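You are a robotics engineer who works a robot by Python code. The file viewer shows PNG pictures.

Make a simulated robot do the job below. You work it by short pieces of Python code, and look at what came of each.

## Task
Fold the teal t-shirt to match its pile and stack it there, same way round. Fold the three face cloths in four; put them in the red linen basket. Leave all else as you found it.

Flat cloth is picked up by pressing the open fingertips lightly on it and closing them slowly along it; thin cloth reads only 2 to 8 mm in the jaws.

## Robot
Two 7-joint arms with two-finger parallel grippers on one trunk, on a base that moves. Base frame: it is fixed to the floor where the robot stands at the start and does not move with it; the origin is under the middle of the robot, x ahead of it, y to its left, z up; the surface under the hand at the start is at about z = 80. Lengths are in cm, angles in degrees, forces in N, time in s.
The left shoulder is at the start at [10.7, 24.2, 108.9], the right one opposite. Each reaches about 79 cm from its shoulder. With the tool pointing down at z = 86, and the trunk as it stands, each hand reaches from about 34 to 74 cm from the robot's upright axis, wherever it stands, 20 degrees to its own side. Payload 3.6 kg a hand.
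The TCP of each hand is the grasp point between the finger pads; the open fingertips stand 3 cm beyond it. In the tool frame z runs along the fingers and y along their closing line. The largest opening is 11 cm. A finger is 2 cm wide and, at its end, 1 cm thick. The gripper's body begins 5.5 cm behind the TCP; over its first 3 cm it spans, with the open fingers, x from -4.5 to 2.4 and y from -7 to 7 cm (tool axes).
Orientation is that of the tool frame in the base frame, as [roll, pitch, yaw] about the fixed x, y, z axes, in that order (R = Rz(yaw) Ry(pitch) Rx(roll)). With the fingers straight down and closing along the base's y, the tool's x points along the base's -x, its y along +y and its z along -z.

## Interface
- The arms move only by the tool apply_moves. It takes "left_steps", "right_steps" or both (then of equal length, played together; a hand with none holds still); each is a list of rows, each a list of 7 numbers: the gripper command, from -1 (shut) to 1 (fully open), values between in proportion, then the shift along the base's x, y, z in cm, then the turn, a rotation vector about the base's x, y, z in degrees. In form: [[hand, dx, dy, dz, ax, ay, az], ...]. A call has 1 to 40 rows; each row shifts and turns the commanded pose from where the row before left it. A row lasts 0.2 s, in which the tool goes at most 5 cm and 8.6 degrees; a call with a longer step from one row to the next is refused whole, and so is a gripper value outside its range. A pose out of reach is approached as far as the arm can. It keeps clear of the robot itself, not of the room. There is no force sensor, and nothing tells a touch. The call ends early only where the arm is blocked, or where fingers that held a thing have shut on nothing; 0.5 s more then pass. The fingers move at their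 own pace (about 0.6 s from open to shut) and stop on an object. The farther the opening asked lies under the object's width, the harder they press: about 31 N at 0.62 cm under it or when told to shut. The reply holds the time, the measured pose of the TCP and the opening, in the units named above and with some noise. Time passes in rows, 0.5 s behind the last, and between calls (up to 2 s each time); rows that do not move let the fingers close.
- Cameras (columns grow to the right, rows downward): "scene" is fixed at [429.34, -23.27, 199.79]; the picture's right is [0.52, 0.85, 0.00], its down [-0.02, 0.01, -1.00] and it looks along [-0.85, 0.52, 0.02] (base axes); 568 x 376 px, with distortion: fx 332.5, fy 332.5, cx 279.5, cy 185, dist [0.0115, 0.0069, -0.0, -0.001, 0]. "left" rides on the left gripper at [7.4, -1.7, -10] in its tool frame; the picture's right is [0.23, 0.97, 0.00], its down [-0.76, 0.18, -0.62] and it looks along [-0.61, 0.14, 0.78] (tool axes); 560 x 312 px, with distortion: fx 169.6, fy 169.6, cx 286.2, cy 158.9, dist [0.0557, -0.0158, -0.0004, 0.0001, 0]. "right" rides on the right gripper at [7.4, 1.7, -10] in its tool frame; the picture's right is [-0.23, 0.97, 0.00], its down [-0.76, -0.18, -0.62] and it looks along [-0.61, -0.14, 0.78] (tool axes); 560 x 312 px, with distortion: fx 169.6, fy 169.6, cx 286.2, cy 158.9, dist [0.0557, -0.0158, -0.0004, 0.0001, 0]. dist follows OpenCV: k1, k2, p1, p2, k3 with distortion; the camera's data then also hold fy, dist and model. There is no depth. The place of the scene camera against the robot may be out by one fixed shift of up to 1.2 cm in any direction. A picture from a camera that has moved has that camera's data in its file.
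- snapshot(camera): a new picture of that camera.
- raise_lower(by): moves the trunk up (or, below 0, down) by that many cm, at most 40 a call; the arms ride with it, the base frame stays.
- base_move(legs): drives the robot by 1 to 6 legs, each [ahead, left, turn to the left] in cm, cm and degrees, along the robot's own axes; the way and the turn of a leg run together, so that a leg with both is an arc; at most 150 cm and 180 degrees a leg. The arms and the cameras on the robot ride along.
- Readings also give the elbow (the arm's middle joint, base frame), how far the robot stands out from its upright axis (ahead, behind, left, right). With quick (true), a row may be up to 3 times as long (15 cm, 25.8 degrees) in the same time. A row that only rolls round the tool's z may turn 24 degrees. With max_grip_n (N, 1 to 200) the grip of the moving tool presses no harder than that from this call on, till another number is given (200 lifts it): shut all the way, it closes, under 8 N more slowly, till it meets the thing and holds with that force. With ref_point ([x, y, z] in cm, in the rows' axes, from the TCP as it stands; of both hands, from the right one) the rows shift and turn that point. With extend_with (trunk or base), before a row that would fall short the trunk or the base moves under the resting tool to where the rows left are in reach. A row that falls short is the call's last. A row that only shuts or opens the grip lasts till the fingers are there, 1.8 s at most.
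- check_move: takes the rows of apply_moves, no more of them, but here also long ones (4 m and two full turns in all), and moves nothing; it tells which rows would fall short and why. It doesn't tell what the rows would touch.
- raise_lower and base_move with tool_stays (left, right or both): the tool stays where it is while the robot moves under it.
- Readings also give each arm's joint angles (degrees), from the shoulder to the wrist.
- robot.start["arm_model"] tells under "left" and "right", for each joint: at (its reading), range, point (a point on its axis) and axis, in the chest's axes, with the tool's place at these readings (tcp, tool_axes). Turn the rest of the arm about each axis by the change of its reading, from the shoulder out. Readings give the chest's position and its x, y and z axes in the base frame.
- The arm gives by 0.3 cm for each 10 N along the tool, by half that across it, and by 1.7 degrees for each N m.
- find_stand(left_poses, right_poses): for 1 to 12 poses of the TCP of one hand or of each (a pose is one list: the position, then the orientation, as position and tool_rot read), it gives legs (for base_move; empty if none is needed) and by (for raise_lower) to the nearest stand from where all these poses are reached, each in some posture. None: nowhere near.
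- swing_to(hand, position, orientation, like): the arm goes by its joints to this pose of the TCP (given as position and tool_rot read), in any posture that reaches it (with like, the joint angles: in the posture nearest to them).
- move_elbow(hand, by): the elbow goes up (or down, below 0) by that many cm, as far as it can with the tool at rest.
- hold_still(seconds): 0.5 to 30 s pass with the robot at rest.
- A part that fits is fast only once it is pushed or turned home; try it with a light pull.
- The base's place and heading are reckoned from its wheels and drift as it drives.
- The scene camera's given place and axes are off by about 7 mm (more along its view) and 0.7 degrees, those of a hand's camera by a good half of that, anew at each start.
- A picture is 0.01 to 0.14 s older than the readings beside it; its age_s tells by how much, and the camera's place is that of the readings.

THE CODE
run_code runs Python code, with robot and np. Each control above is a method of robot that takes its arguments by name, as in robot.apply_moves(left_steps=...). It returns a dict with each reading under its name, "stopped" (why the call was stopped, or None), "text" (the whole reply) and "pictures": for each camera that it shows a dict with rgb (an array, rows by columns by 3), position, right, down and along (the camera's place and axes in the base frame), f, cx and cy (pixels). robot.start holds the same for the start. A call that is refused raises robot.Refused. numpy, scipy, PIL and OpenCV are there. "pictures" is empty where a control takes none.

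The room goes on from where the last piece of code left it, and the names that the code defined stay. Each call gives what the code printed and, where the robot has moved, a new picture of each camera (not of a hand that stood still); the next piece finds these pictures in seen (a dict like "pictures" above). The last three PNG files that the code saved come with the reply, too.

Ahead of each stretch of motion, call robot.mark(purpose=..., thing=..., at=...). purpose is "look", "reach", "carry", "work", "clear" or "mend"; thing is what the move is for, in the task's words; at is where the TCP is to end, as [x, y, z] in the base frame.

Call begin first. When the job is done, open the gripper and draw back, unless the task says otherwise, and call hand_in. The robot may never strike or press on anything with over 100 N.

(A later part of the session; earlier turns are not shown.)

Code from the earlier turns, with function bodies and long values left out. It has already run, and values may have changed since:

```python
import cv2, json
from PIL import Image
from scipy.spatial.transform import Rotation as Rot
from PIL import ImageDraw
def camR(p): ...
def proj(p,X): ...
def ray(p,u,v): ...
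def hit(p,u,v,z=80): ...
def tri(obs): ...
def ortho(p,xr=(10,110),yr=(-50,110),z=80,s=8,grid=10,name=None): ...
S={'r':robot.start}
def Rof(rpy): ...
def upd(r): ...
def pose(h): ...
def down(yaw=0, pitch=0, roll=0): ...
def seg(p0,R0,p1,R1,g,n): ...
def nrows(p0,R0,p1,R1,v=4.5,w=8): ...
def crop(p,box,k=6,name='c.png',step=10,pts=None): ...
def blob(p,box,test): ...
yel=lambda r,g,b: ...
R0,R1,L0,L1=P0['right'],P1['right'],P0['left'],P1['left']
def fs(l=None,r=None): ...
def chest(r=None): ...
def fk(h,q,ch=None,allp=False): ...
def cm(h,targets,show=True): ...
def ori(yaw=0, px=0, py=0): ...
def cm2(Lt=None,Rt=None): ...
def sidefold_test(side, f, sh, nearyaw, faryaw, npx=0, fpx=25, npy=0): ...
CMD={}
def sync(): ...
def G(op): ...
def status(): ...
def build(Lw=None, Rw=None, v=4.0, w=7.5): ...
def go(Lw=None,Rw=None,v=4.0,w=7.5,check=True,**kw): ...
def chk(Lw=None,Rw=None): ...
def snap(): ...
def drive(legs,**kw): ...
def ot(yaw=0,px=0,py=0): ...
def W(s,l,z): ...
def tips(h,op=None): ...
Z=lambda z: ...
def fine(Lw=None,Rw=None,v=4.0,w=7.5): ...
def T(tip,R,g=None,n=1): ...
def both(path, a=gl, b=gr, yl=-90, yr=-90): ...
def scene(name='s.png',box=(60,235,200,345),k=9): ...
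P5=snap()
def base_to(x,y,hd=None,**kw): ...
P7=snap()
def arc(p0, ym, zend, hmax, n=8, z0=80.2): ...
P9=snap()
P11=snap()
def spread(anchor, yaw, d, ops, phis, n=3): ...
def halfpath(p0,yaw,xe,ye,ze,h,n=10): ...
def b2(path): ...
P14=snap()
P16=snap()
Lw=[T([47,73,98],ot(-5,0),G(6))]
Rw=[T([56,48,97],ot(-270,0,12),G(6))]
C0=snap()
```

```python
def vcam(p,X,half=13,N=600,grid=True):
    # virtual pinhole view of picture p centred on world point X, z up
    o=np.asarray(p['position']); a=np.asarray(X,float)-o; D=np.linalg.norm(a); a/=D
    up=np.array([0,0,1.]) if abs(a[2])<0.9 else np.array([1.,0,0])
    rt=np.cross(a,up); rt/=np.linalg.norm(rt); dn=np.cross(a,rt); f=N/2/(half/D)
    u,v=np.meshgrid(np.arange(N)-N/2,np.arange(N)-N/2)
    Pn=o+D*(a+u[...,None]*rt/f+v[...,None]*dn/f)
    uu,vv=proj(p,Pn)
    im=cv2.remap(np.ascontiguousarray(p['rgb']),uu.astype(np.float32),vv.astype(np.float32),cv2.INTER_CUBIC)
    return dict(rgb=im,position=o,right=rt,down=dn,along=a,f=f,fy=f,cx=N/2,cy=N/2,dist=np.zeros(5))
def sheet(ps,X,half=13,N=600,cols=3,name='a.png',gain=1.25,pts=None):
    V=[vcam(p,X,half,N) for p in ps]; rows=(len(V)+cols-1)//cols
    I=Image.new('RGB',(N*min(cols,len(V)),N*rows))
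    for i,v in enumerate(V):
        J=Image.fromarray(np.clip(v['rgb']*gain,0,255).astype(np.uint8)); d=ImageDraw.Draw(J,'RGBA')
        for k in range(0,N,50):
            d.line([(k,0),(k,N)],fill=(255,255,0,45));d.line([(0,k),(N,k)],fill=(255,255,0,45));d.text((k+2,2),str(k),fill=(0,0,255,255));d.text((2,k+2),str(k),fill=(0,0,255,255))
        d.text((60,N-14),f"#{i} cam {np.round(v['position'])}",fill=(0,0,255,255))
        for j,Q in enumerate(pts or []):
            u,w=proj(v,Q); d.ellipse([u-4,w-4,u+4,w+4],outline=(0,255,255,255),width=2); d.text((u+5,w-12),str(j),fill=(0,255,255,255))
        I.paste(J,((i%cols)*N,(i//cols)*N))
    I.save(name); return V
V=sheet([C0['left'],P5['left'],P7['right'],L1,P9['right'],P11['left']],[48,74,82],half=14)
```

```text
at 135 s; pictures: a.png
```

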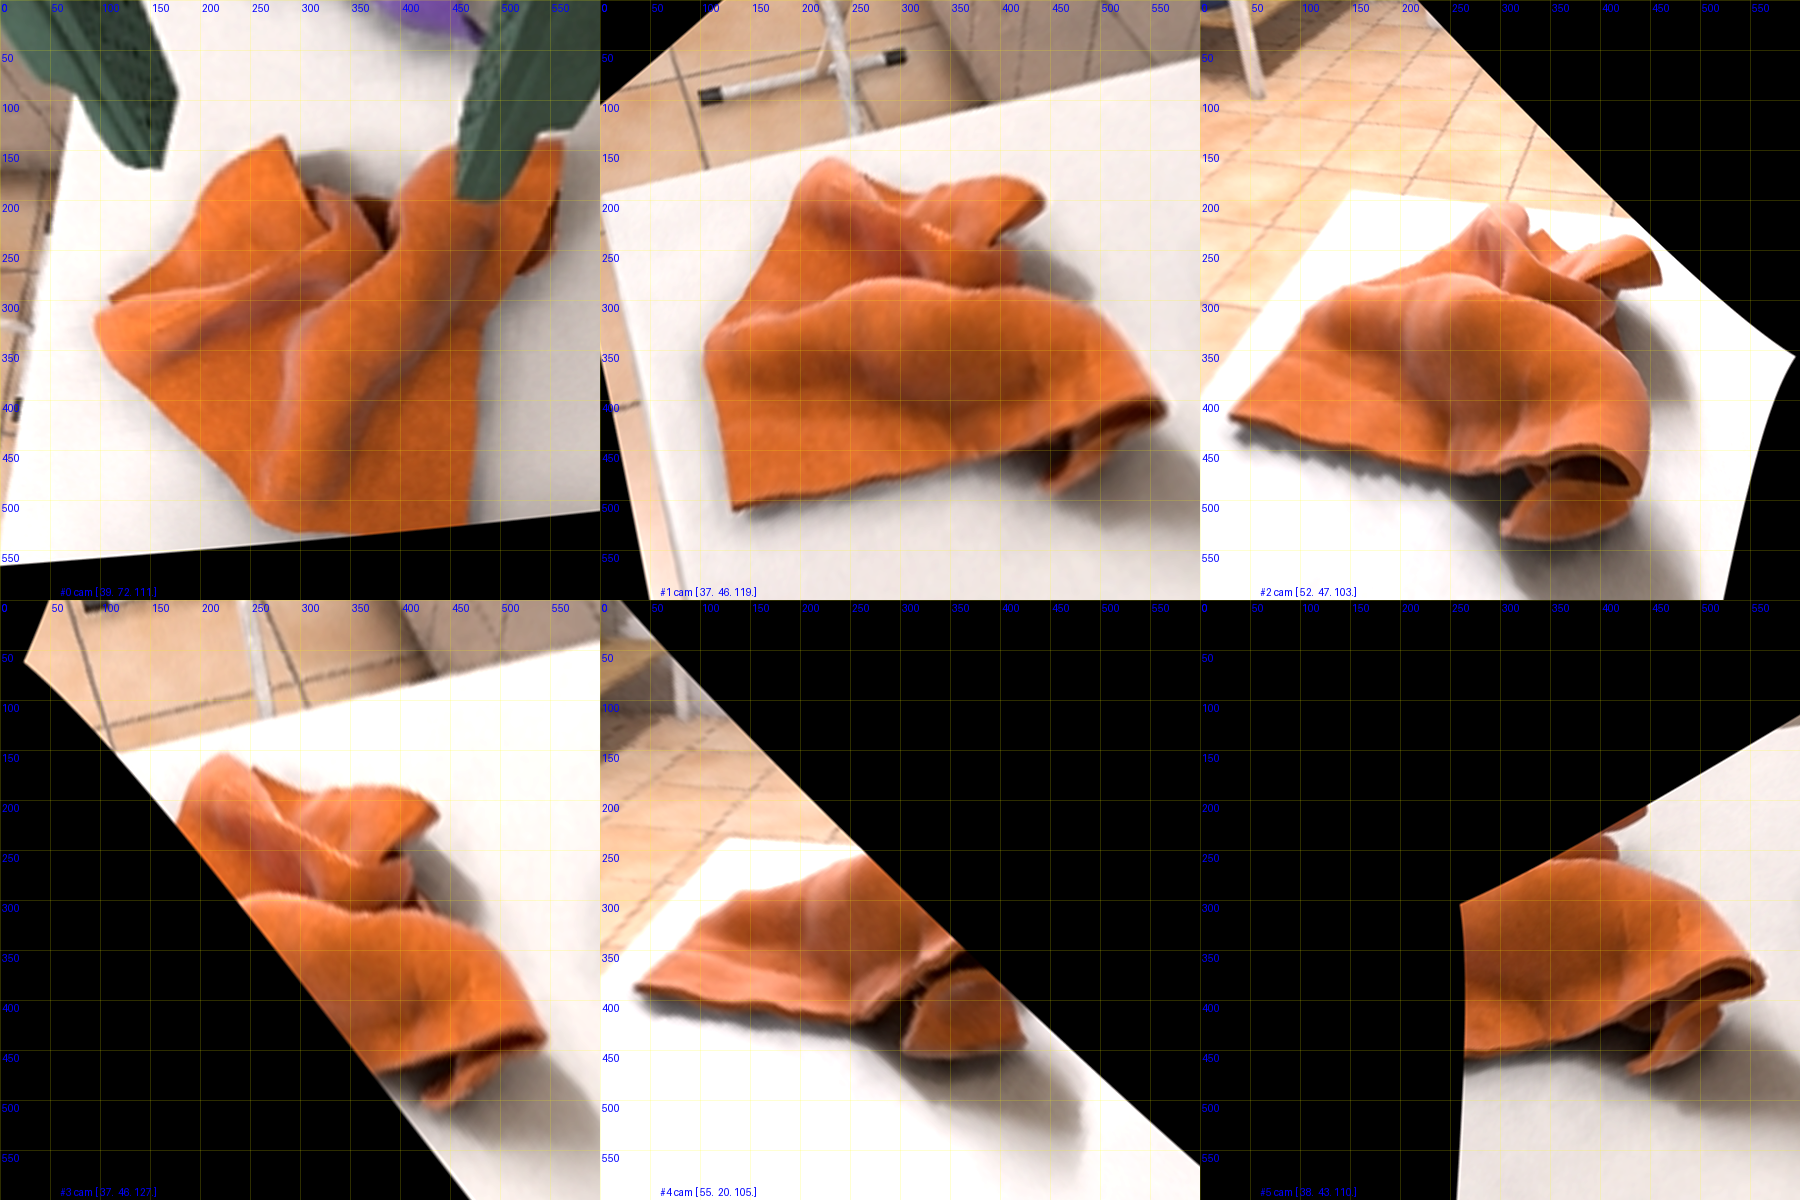

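```python
print('A',tri([(V[1],133,510),(V[2],28,417),(V[4],33,387)]))
print('B',tri([(V[1],445,490),(V[2],302,530),(V[4],303,448)]))
print('C',tri([(V[0],282,137),(V[1],445,203),(V[3],440,212)]))
print('D',tri([(V[0],110,297),(V[1],265,175),(V[3],252,167)]))
robot.mark(purpose='reach',thing='orange face cloth',at=[40.5,70,89])
Lw=[T([40,70,86],ot(3,-12),G(4.2))];Rw=[T([54,36,99],ot(-270,0,20),G(6))]
print(fine(Lw,Rw))
go(Lw,Rw)
C1=snap()
ortho(C1['left'],xr=(30,60),yr=(55,90),z=80.5,s=30,grid=2,name='l.png')
```

```text
A (array([37.55, 67.  , 80.25]), [0.48, 0.36, 0.22])
B (array([49.89, 62.88, 80.62]), [0.44, 0.22, 0.27])
C (array([55.29, 74.68, 84.66]), [0.23, 0.35, 0.14])
D (array([49.2 , 83.55, 80.63]), [0.46, 0.65, 0.18])
every row is in reach
left [40.63, 70.0, 88.94] [179.3, -12.2, 180.0] op 4.21 err [0.01 0.03 0.01] q [134.5, 89.1, -122.4, 138.3, 137.8, -118.6, 92.2]
right [53.95, 34.97, 101.82] [180.0, 20.2, -93.0] op 5.98 err [ 0.   -0.01  0.  ] q [100.0, 17.6, -63.8, 103.9, -125.8, 116.6, 137.4]
base [7.45, 36.22, -2.8] chest [16.59, 35.58, 108.91] t 136.0
at 136 s; pictures: scene, right, left, l.png
```

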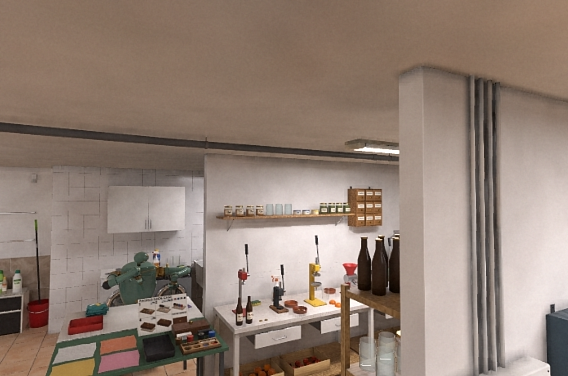

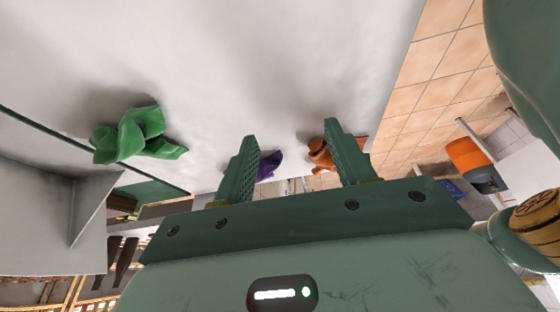

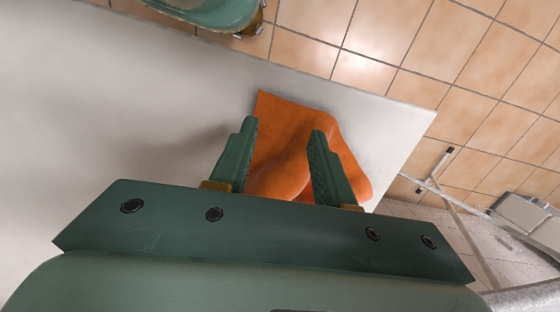

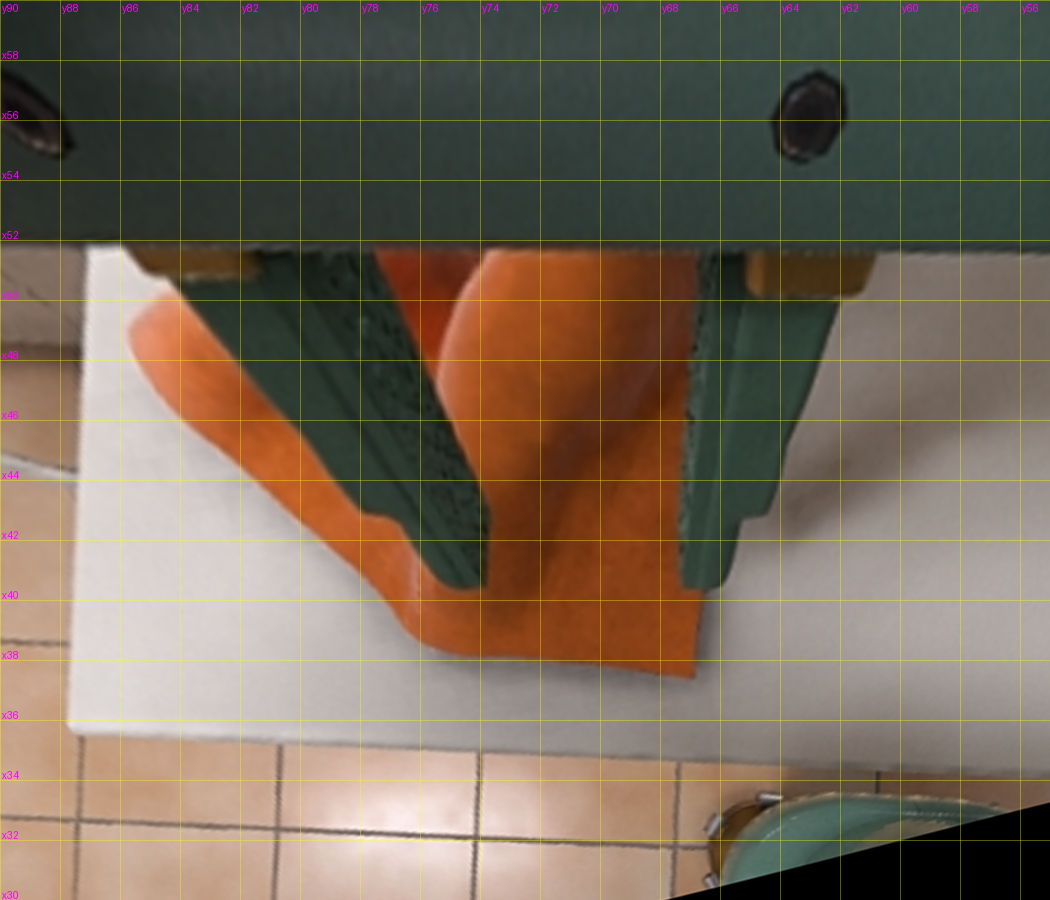

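```python
for tl in (0,-4,-8,-12):
    Ld=[T([39.3,69.35,82.5],ot(-2,tl),G(3.7),2),T([39.3,69.35,80.25-0.8*np.sin(np.radians(tl))],ot(-2,tl),None,3)]
    t=fine(Ld+[T([39.3,70.5,80.3],ot(-2,tl)),T([42,68,90],ot(-2,-10))]); print(tl,t[:100])
    if 'every' in t: break
go(Ld)
C1=snap(); crop(C1['left'],(200,60,380,190),k=6,name='l.png')
```

```text
0 left hand would fall short: row 2 (row 2: joint 4 at its end (1 is at the shoulder); short by 1.7 cm
-4 left hand would fall short: row 2 (row 2: joint 4 at its end (1 is at the shoulder); short by 0.6 cm
-8 every row is in reach
left [39.77, 69.3, 83.42] [-179.8, -8.2, 175.1] op 3.64 err [ 0.05 -0.03  0.09] q [126.3, 90.4, -127.3, 141.3, 116.6, -103.5, 81.5]
right [53.9, 34.96, 101.82] [179.9, 20.1, -93.0] op 5.98 err [-0.05 -0.02  0.  ] q [100.1, 17.5, -63.9, 103.8, -125.7, 116.7, 137.3]
base [7.45, 36.22, -2.8] chest [16.55, 35.55, 108.92] t 137.4
at 137 s; pictures: scene, left, l.png
```

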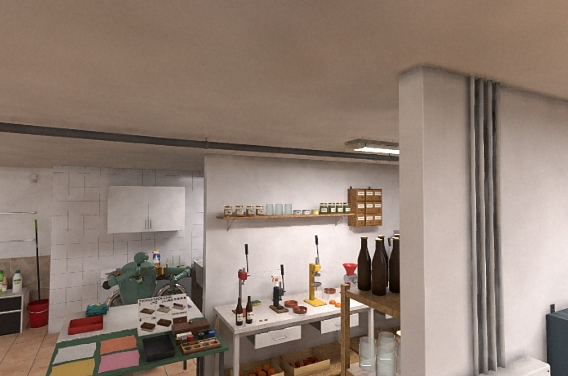

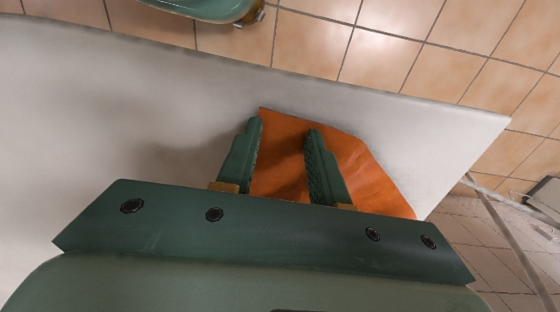

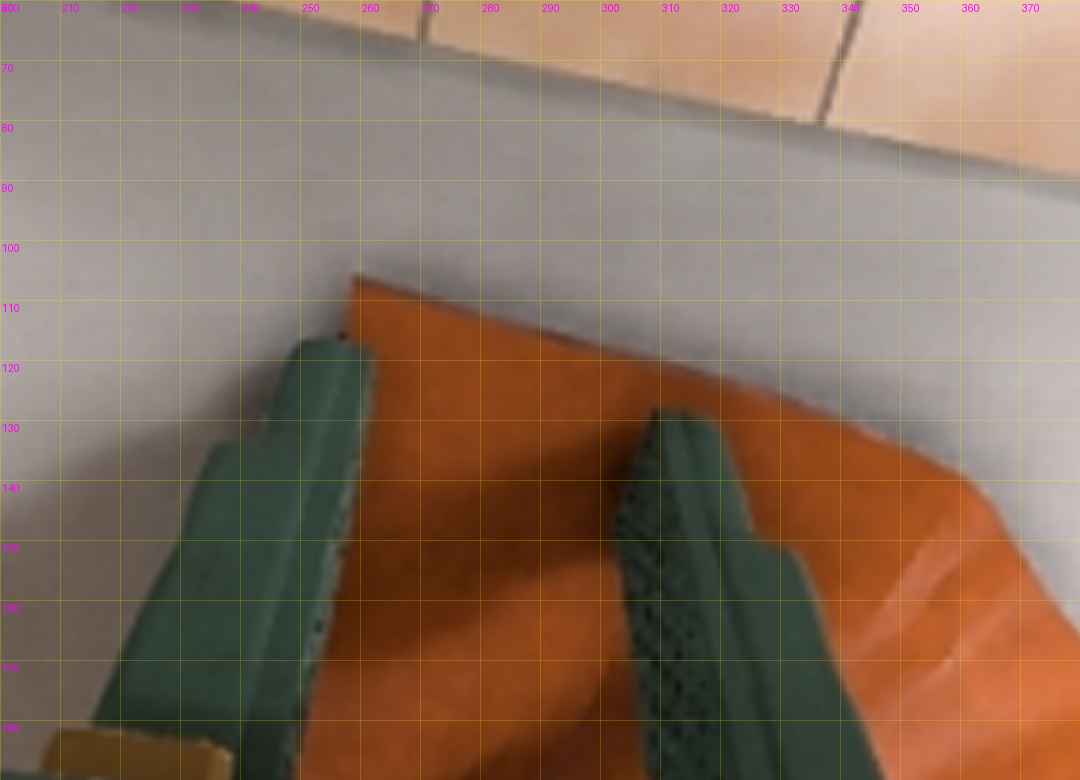

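```python
go([T([39.3,69.35,80.18],ot(-2,-8),None,1),T([39.3,69.8,80.15],ot(-2,-8),-1,10),T([39.3,69.8,80.15],ot(-2,-8),-1,1)])
C1=snap(); crop(C1['left'],(200,60,380,190),k=6,name='l.png')
```

```text
left [39.72, 69.72, 83.38] [-179.8, -8.1, 174.8] op 0.4 err [ 0.   -0.06  0.26] q [126.0, 91.5, -126.8, 141.1, 116.6, -104.1, 80.4]
right [53.91, 34.94, 101.8] [179.9, 20.1, -93.0] op 5.98 err [-0.04 -0.04 -0.02] q [100.1, 17.5, -63.9, 103.8, -125.7, 116.7, 137.3]
base [7.45, 36.22, -2.8] chest [16.57, 35.53, 108.91] t 141.2
at 141 s; pictures: scene, left, l.png
```

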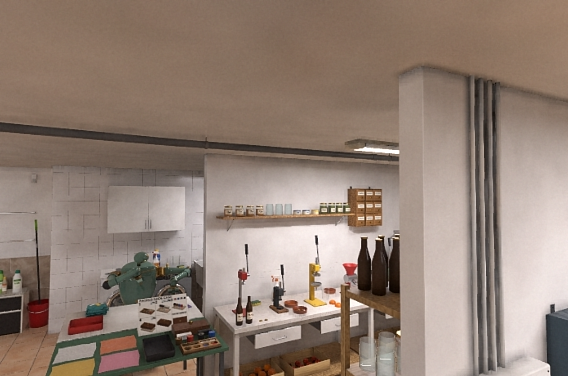

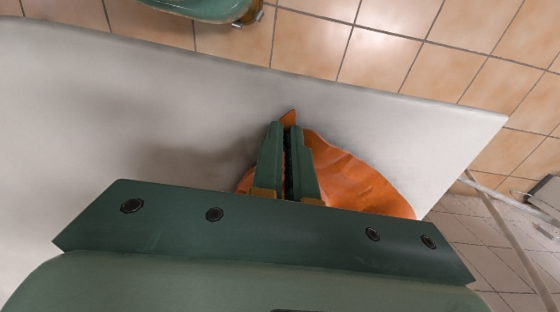

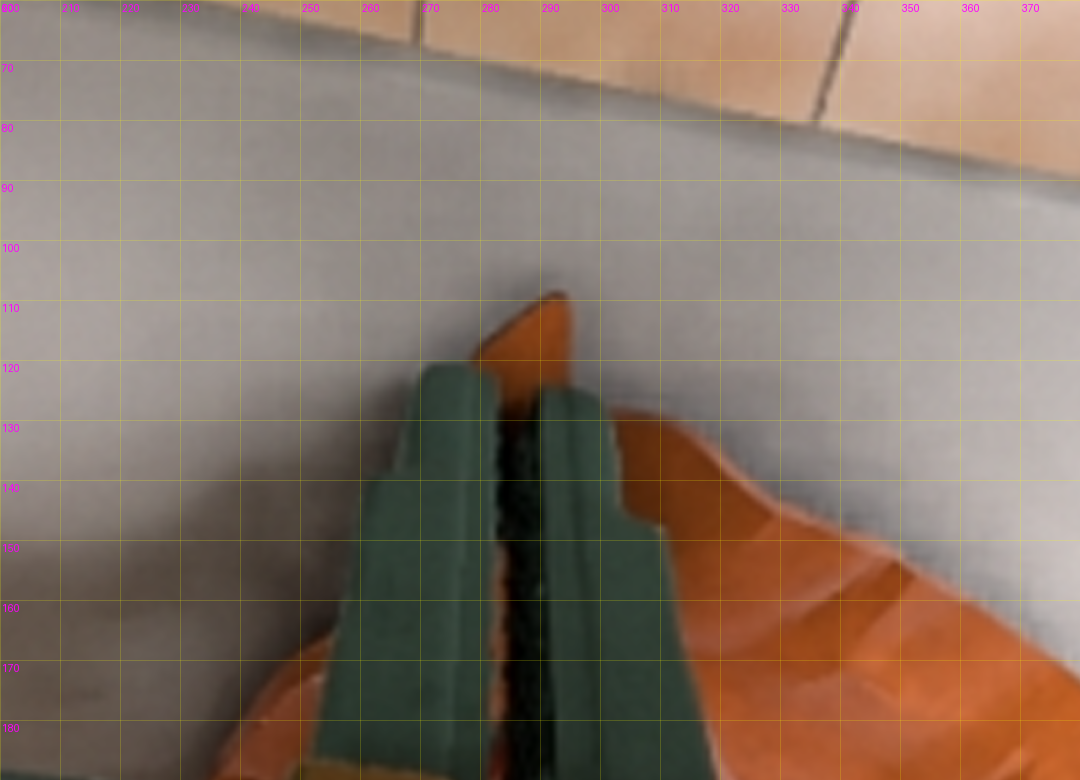

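```python
Lw=[T([44,71,90],ot(-5,-10)),T([50,69,103],ot(-30,0)),T([53,62,114],ot(-65,10,-10)),T([54,52,118],ot(-90,15,-20),None,4)]
Rw=[T([54,32,99],ot(-270,0,30)),T([54,28,99],ot(-270,0,42)),T([54,25,99],ot(-270,0,55)),T([54,24,99],ot(-270,0,62),G(8))]
print(fine(Lw,Rw,3.5))
robot.mark(purpose='work',thing='orange face cloth: let it hang from a corner',at=list(map(float,Lw[-1][0])))
go(Lw,Rw,v=3.5)
C2=snap()
V=sheet([C2['right'],C2['left']],[54,52,101],half=22,N=800)
sc=scene()
```

```text
left hand would fall short: row 14 (row 14: joint 1, 5 at its end (1 is at the shoulder); short by 2.7 cm and 7.0 degrees; another posture of the arm reaches the last pose; with extend_with the robot looks for a place from which the rows are in reach)
CHECK 0 18 left hand would fall short: row 14 (row 14: joint 1, 5 at its end (1 is at the shoulder); short by 2.7 cm and 7.0 degrees; another posture of the arm reaches the last pose; with extend_with the robot looks for a place from which the rows are in reach)
Traceback (most recent call last):
  File "code64", line 6, in <module>
    go(Lw,Rw,v=3.5)
    ~~^^^^^^^^^^^^^
  File "code11", line 37, in go
    raise RuntimeError('not in reach')
RuntimeError: not in reach
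at 141 s; pictures: scene
```

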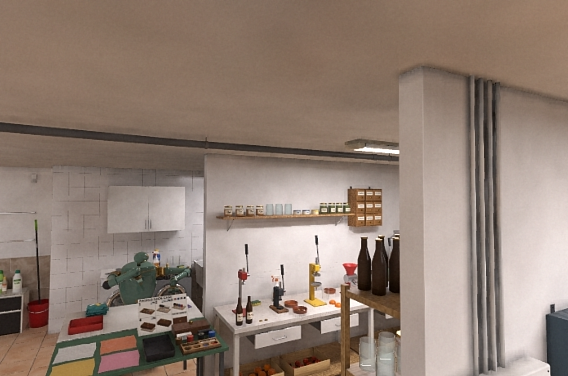

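```python
Lw=[T([45,71,90],ot(-5,-5)),T([52,68,103],ot(-30,15,-5)),T([55,61,114],ot(-65,25,-18)),T([54,52,118],ot(-90,25,-25),None,4)]
print(fine(Lw,Rw,3.5))
go(Lw,Rw,v=3.5)
C2=snap()
V=sheet([C2['right'],C2['left']],[54,52,101],half=22,N=800)
sc=scene()
```

```text
every row is in reach
left [52.88, 53.2, 120.56] [154.8, 25.1, 86.9] op 0.36 err [ 0.09 -0.01  0.1 ] q [143.5, 57.5, -79.9, 114.0, 148.3, -103.6, 13.6]
right [53.86, 21.3, 100.4] [-179.9, 61.7, -93.2] op 8.03 err [-0.   -0.05 -0.01] q [57.5, 44.5, -26.3, 117.4, -99.5, 89.3, 119.7]
base [7.45, 36.22, -2.8] chest [16.54, 35.56, 109.07] t 145.4
at 146 s; pictures: scene, right, left, a.png, s.png
```

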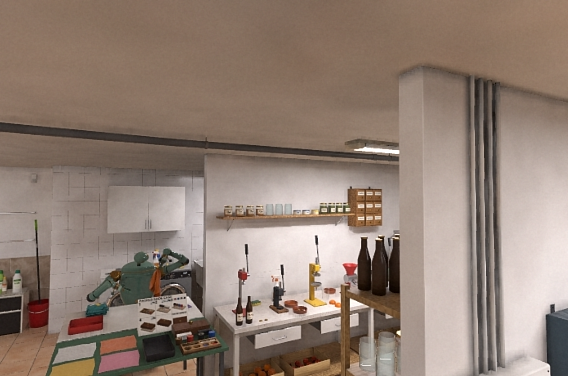

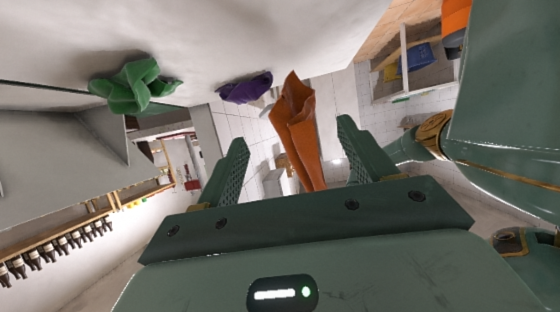

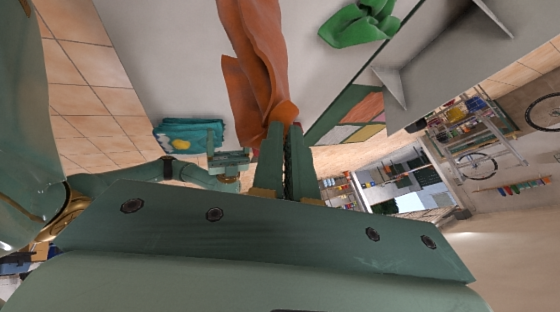

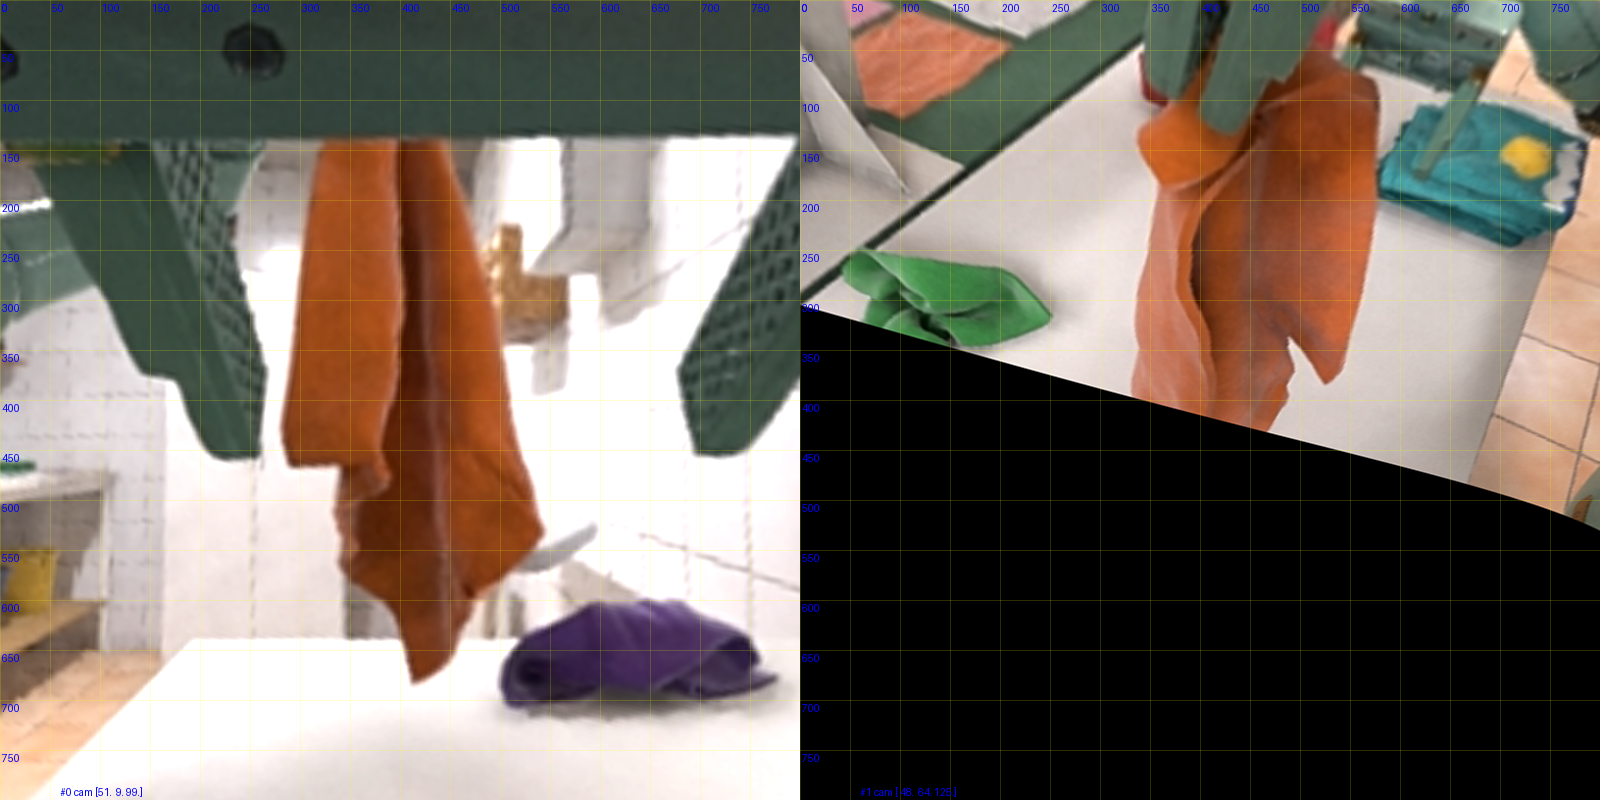

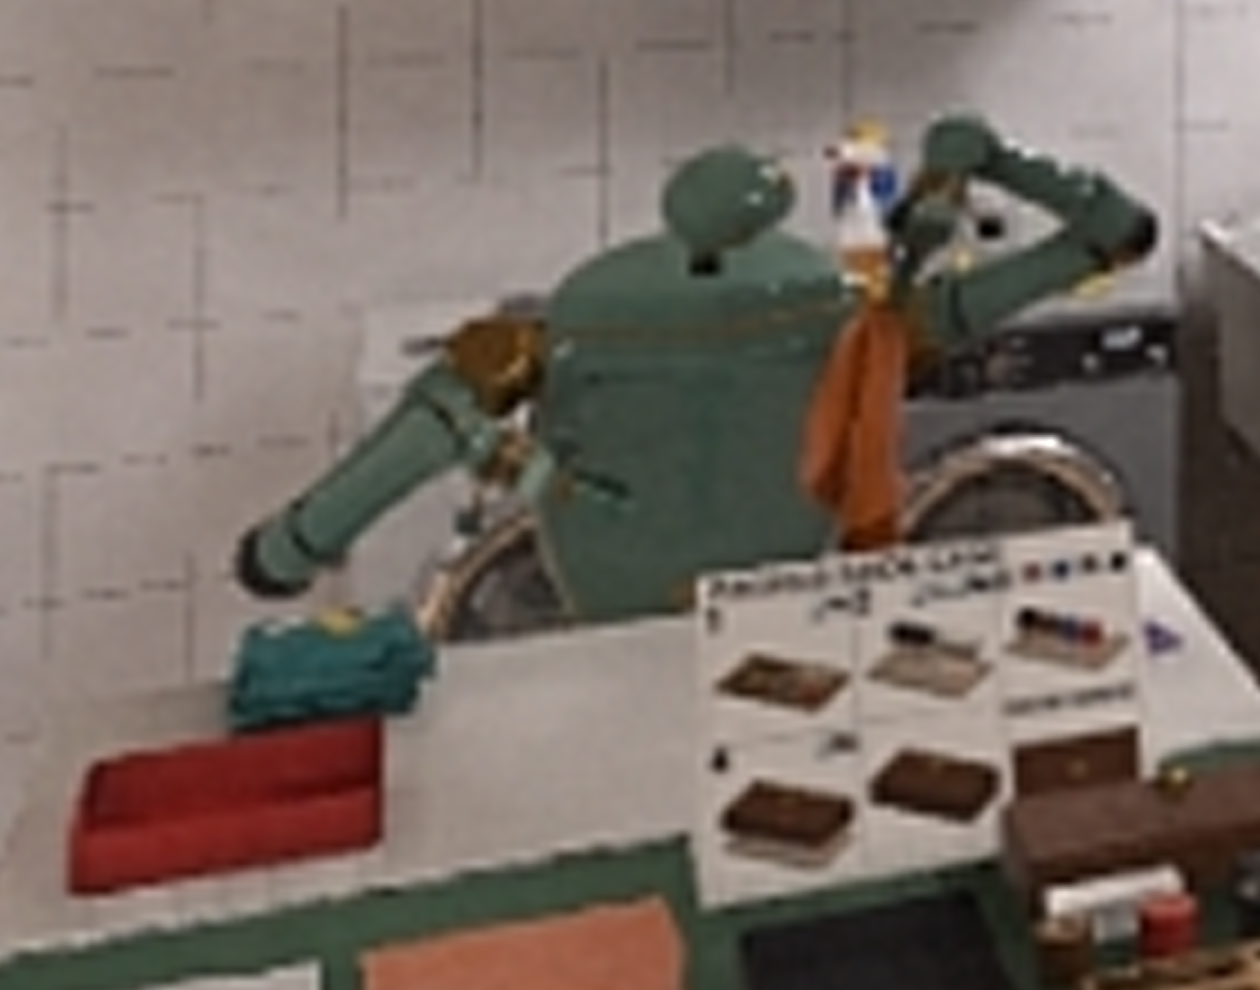

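```python
print(S['r']['right_elbow'],S['r']['left_elbow'])
print(tri([(V[0],290,465),(V[1],528,383)]),tri([(V[0],388,488),(V[1],528,383)]),tri([(V[0],282,430),(V[1],528,383)]))
V=sheet([C2['right']],[53,48,97],half=13,N=900,gain=1.5)
```

```text
[33.91, -10.5, 93.5] [35.3, 83.61, 121.09]
(array([48.43, 45.32, 97.63]), [0.11, 0.11]) (array([50.68, 44.36, 96.49]), [2.32, 2.32]) (array([48.18, 46.4 , 99.24]), [0.11, 0.11])
at 146 s; pictures: a.png
```

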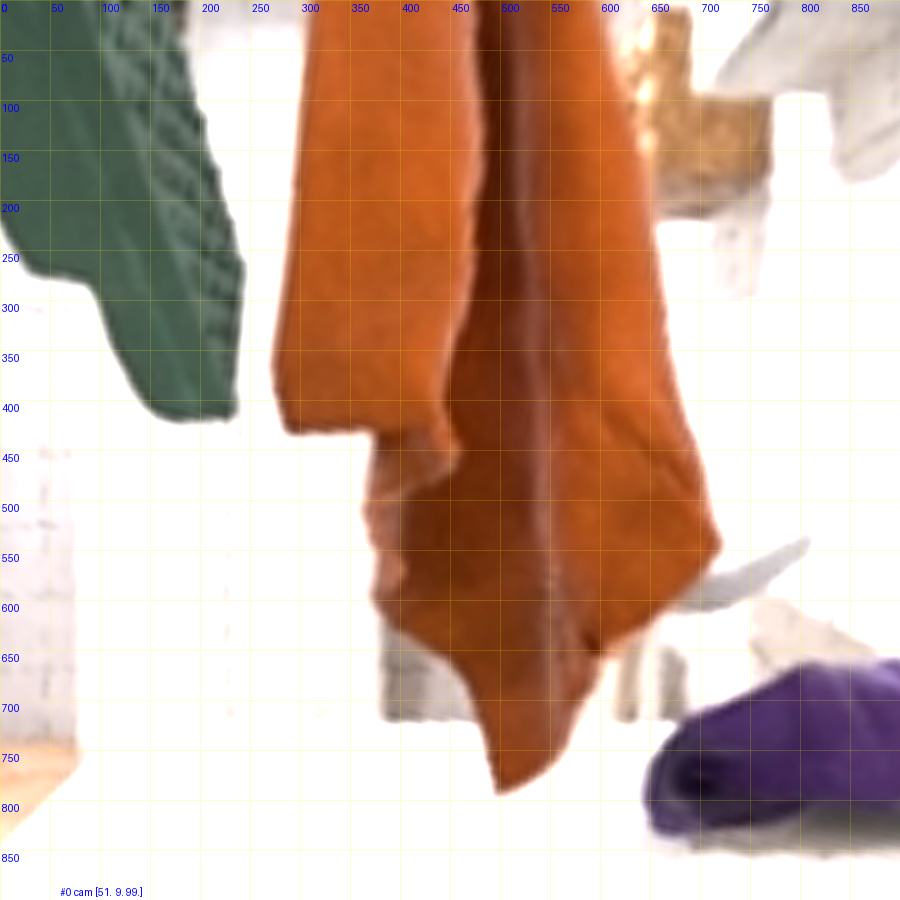

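```python
V=sheet([C2['right'],C2['left']],[50,46,98],half=10,N=800,gain=1.4)
print(hit(V[1],400,400,97.6))
```

```text
[50.04 45.74 97.6 ]
at 146 s; pictures: a.png
```

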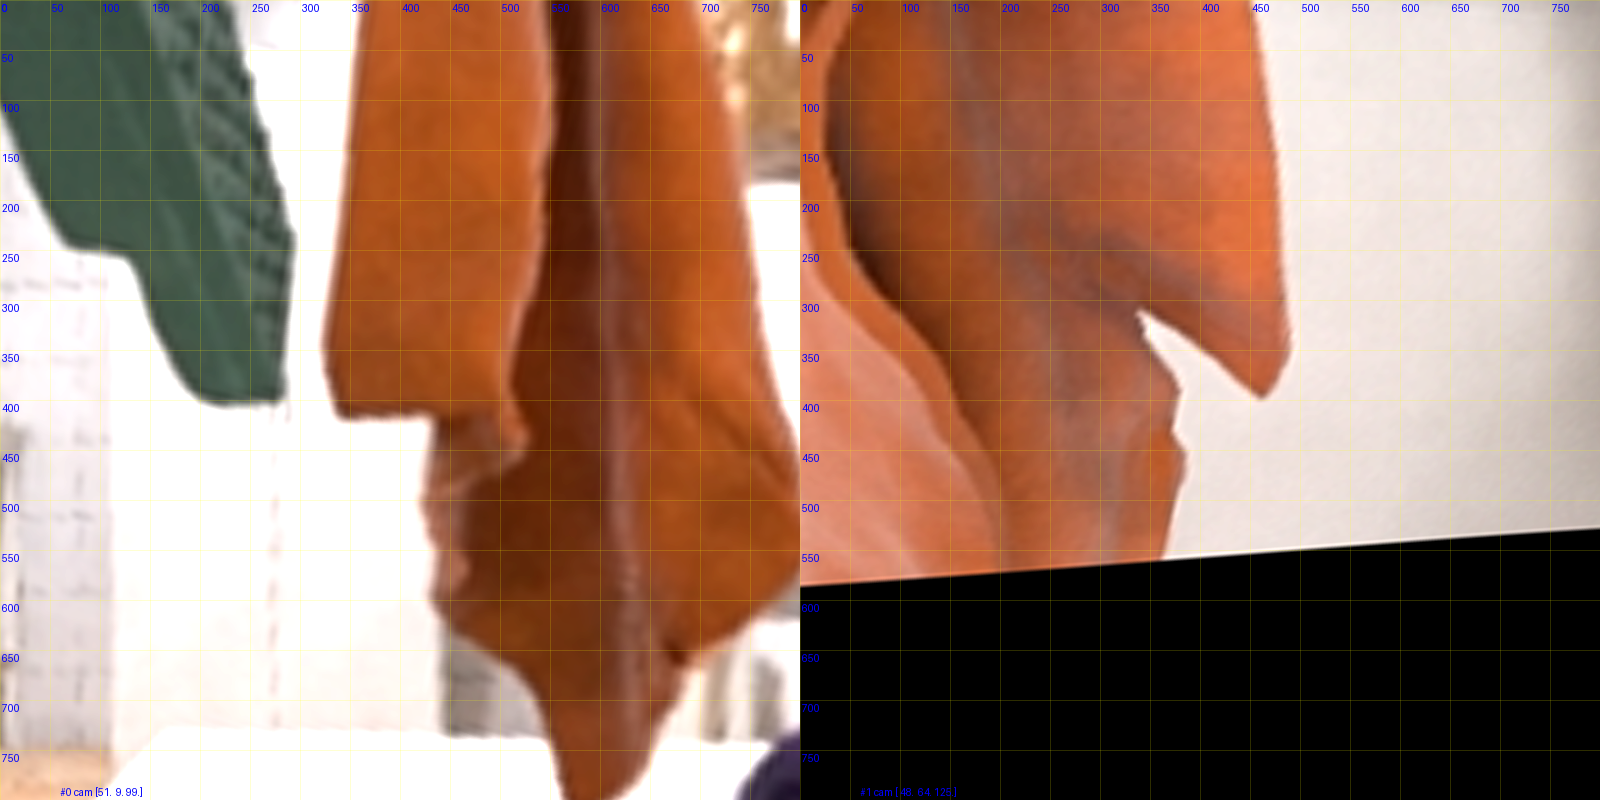

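```python
B,e=tri([(V[0],337,417),(V[1],463,398)]);print(B,e)
print(hit(V[1],400,350,B[2]),hit(V[1],338,312,B[2]))
print('upper',tri([(V[0],323,345),(V[1],490,345)]))
for yw,px,py in((-30,25,-25),(-20,30,-15),(-35,35,-20)):
    R=Rot.from_euler('z',yw+90,degrees=True)*CMD['left'][1]
    print(yw,fine([T([54,50,118],R)],None)[:150])
```

```text
[48.46 45.45 97.59] [0.0, 0.0]
[50.25 44.18 97.59] [52.06 43.17 97.59]
upper (array([48.04, 45.01, 99.36]), [0.12, 0.12])
-30 every row is in reach
-20 every row is in reach
-35 every row is in reach
at 148 s; pictures: scene
```

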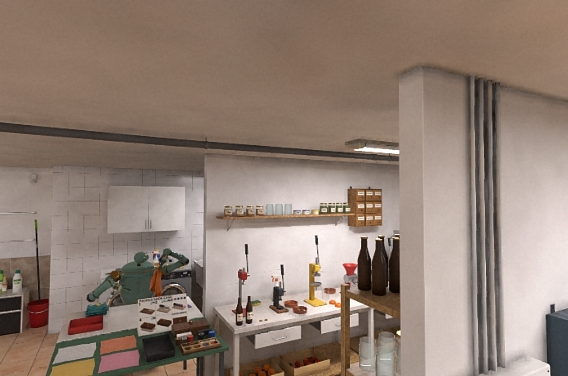

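```python
def side(az,py,yaw=-270): return Rot.from_euler('z',az-90,degrees=True)*ori(yaw,0,py)
def tip(h): p,R=CMD[h]; return p+R.apply([0,0,3])
Rz=lambda a:Rot.from_euler('z',a,degrees=True)
piv=np.array([54,50,122.]); RL=Rz(60)*CMD['left'][1]
Bp=piv+Rz(60).apply(B-np.array([54,52,118]));print(Bp)
RR=side(50,72); pre=Bp+Z(1.8)-RR.apply([0,0,9])
Lw=[T(piv,RL,None,12),T(piv,RL,None,3)];Rw=[T(pre,RR,G(5),12),T(pre,RR,None,3)]
print(fine(Lw,Rw))
robot.mark(purpose='reach',thing='orange face cloth: second corner',at=list(map(float,Bp)))
go(Lw,Rw); print(S['r']['right_elbow'])
C3=snap()
V=sheet([C3['right'],C3['left']],Bp,half=10,N=800,gain=1.3,pts=[Bp])
```

```text
[ 56.9   41.93 101.59]
right hand would fall short: row 10, 11, 12 (row 10: joint 4, 7 at its end (1 is at the shoulder); short by 0.6 cm and 2.0 degrees; the last pose is in reach with the trunk moved by 10.0 cm; with extend_with the robot looks for a place from which the rows are in reach)
CHECK 0 15 right hand would fall short: row 10, 11, 12 (row 10: joint 4, 7 at its end (1 is at the shoulder); short by 0.6 cm and 2.0 degrees; the last pose is in reach with the trunk moved by 10.0 cm; with extend_with the robot looks for a place from which the rows are in reach)
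Traceback (most recent call last):
  File "code69", line 11, in <module>
    go(Lw,Rw); print(S['r']['right_elbow'])
    ~~^^^^^^^
  File "code11", line 37, in go
    raise RuntimeError('not in reach')
RuntimeError: not in reach
at 150 s; pictures: scene
```

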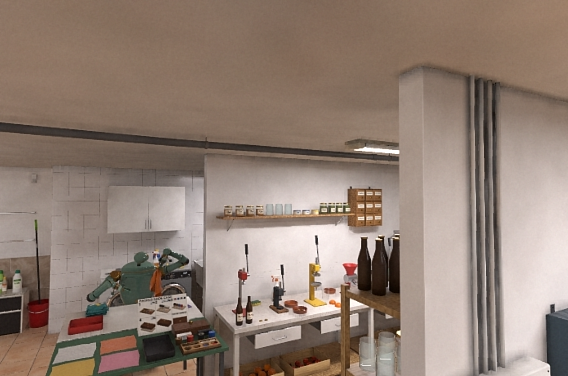

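```python
for pv,rot,az in (([62,52,122.],60,55),([63,54,122.],70,60),([65,54,121.],70,60)):
    piv=np.array(pv); RL=Rz(rot)*CMD['left'][1]
    Bp=piv+Rz(rot).apply(B-np.array([54,52,118]))
    RR=side(az,72); pre=Bp+Z(1.8)-RR.apply([0,0,9])
    Lw=[T(piv,RL,None,12),T(piv,RL,None,3)];Rw=[T(pre,RR,G(5),12),T(pre,RR,None,3)]
    t=fine(Lw+[Lw[-1]],Rw+[T(Bp+Z(1.5)+RR.apply([0,0,2.5]),RR)]);print(Bp,t)
    if 'every' in t: break
else: raise RuntimeError
robot.mark(purpose='reach',thing='orange face cloth: second corner',at=list(map(float,Bp)))
go(Lw,Rw); print(S['r']['right_elbow'])
C3=snap()
V=sheet([C3['right'],C3['left']],Bp,half=10,N=800,gain=1.3,pts=[Bp])
```

```text
[ 64.9   43.93 101.59] every row is in reach
left [60.45, 51.52, 124.51] [154.9, 25.0, 147.1] op 0.36 err [ 0.1  -0.04  0.05] q [155.8, 32.6, -97.9, 94.4, 143.2, -123.7, 75.9]
right [58.27, 34.52, 107.09] [179.5, 72.0, -125.7] op 4.93 err [-0.09 -0.06 -0.01] q [64.9, 18.7, -35.2, 127.1, -154.8, 85.3, 171.5]
base [7.45, 36.22, -2.8] chest [16.56, 35.56, 109.02] t 155.3
[41.59, 1.71, 91.29]
at 155 s; pictures: scene, right, left, a.png
```

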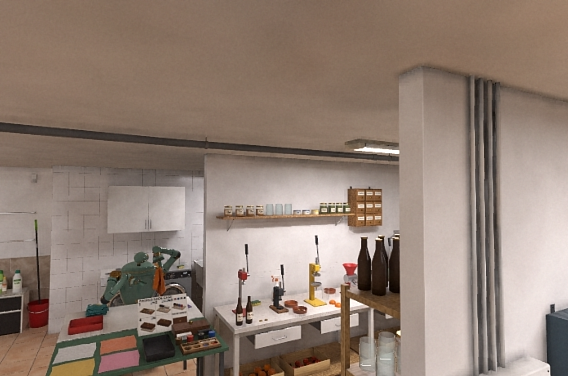

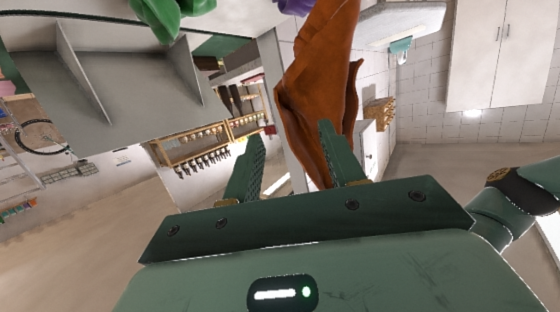

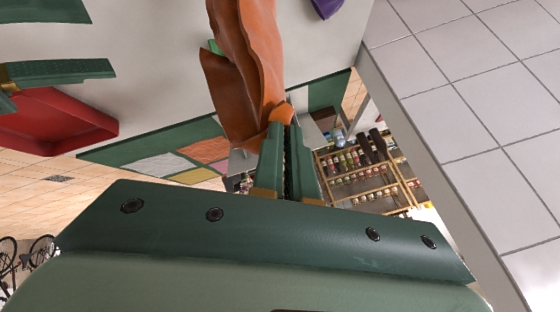

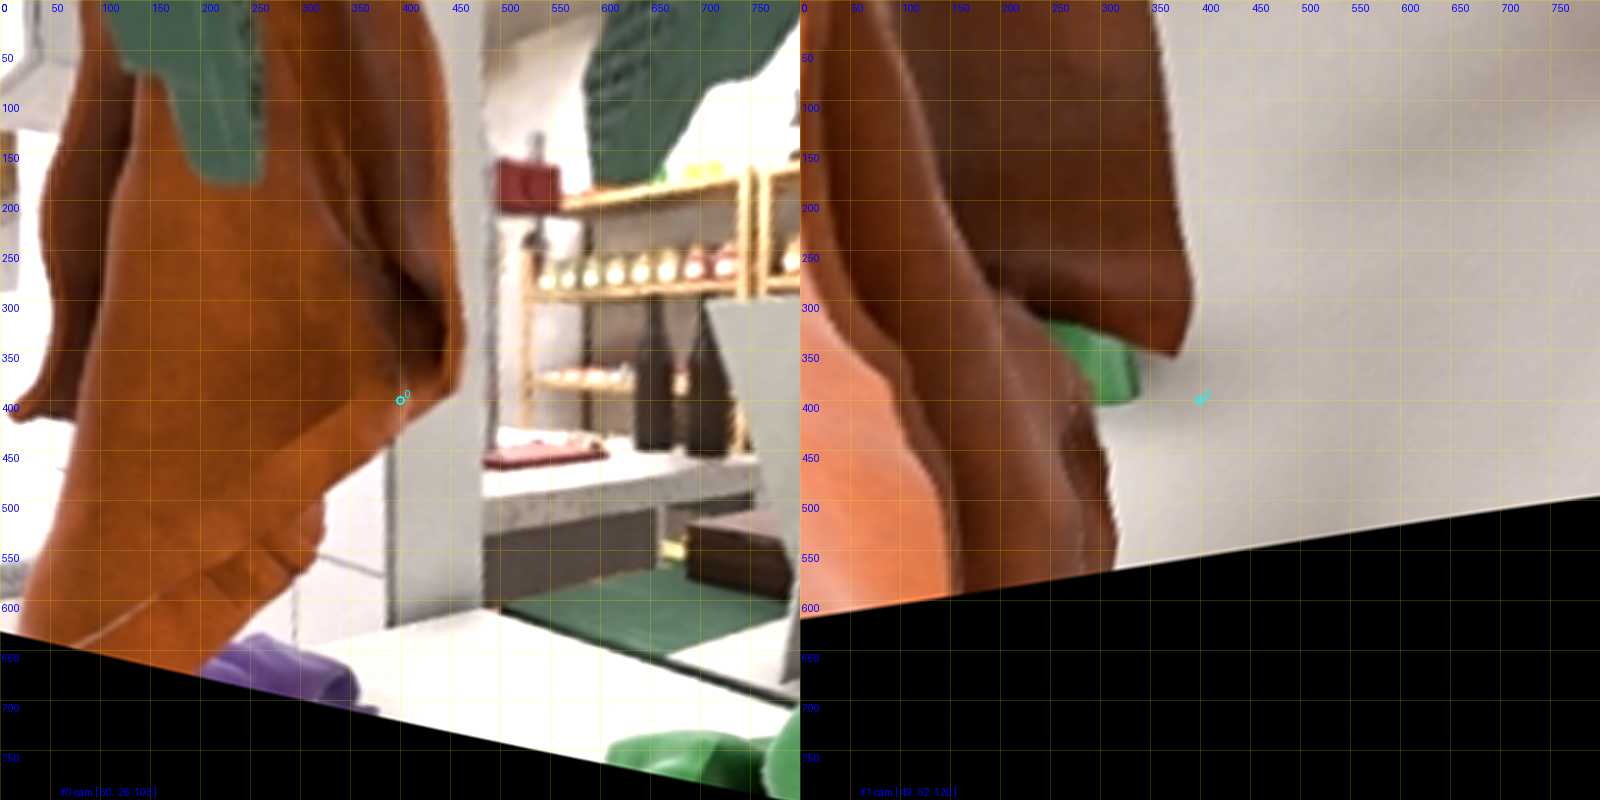

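```python
sc=scene(box=(70,270,160,340),k=14)
print(tri([(V[0],455,390),(V[1],375,357)]),tri([(V[0],400,400),(V[1],375,357)]),tri([(V[0],445,360),(V[1],375,357)]))
print(tri([(V[0],465,335),(V[1],393,280)]),tri([(V[0],440,335),(V[1],393,280)]))
V=sheet([C3['right']],Bp,half=6,N=900,gain=2.0,pts=[Bp])
```

```text
(array([ 66.47,  43.81, 101.69]), [0.17, 0.17]) (array([ 65.72,  44.29, 101.82]), [0.49, 0.49]) (array([ 66.12,  43.95, 102.41]), [0.28, 0.28])
(array([ 66.79,  43.23, 103.4 ]), [0.3, 0.3]) (array([ 66.42,  43.47, 103.55]), [0.55, 0.55])
at 157 s; pictures: s.png, a.png
```

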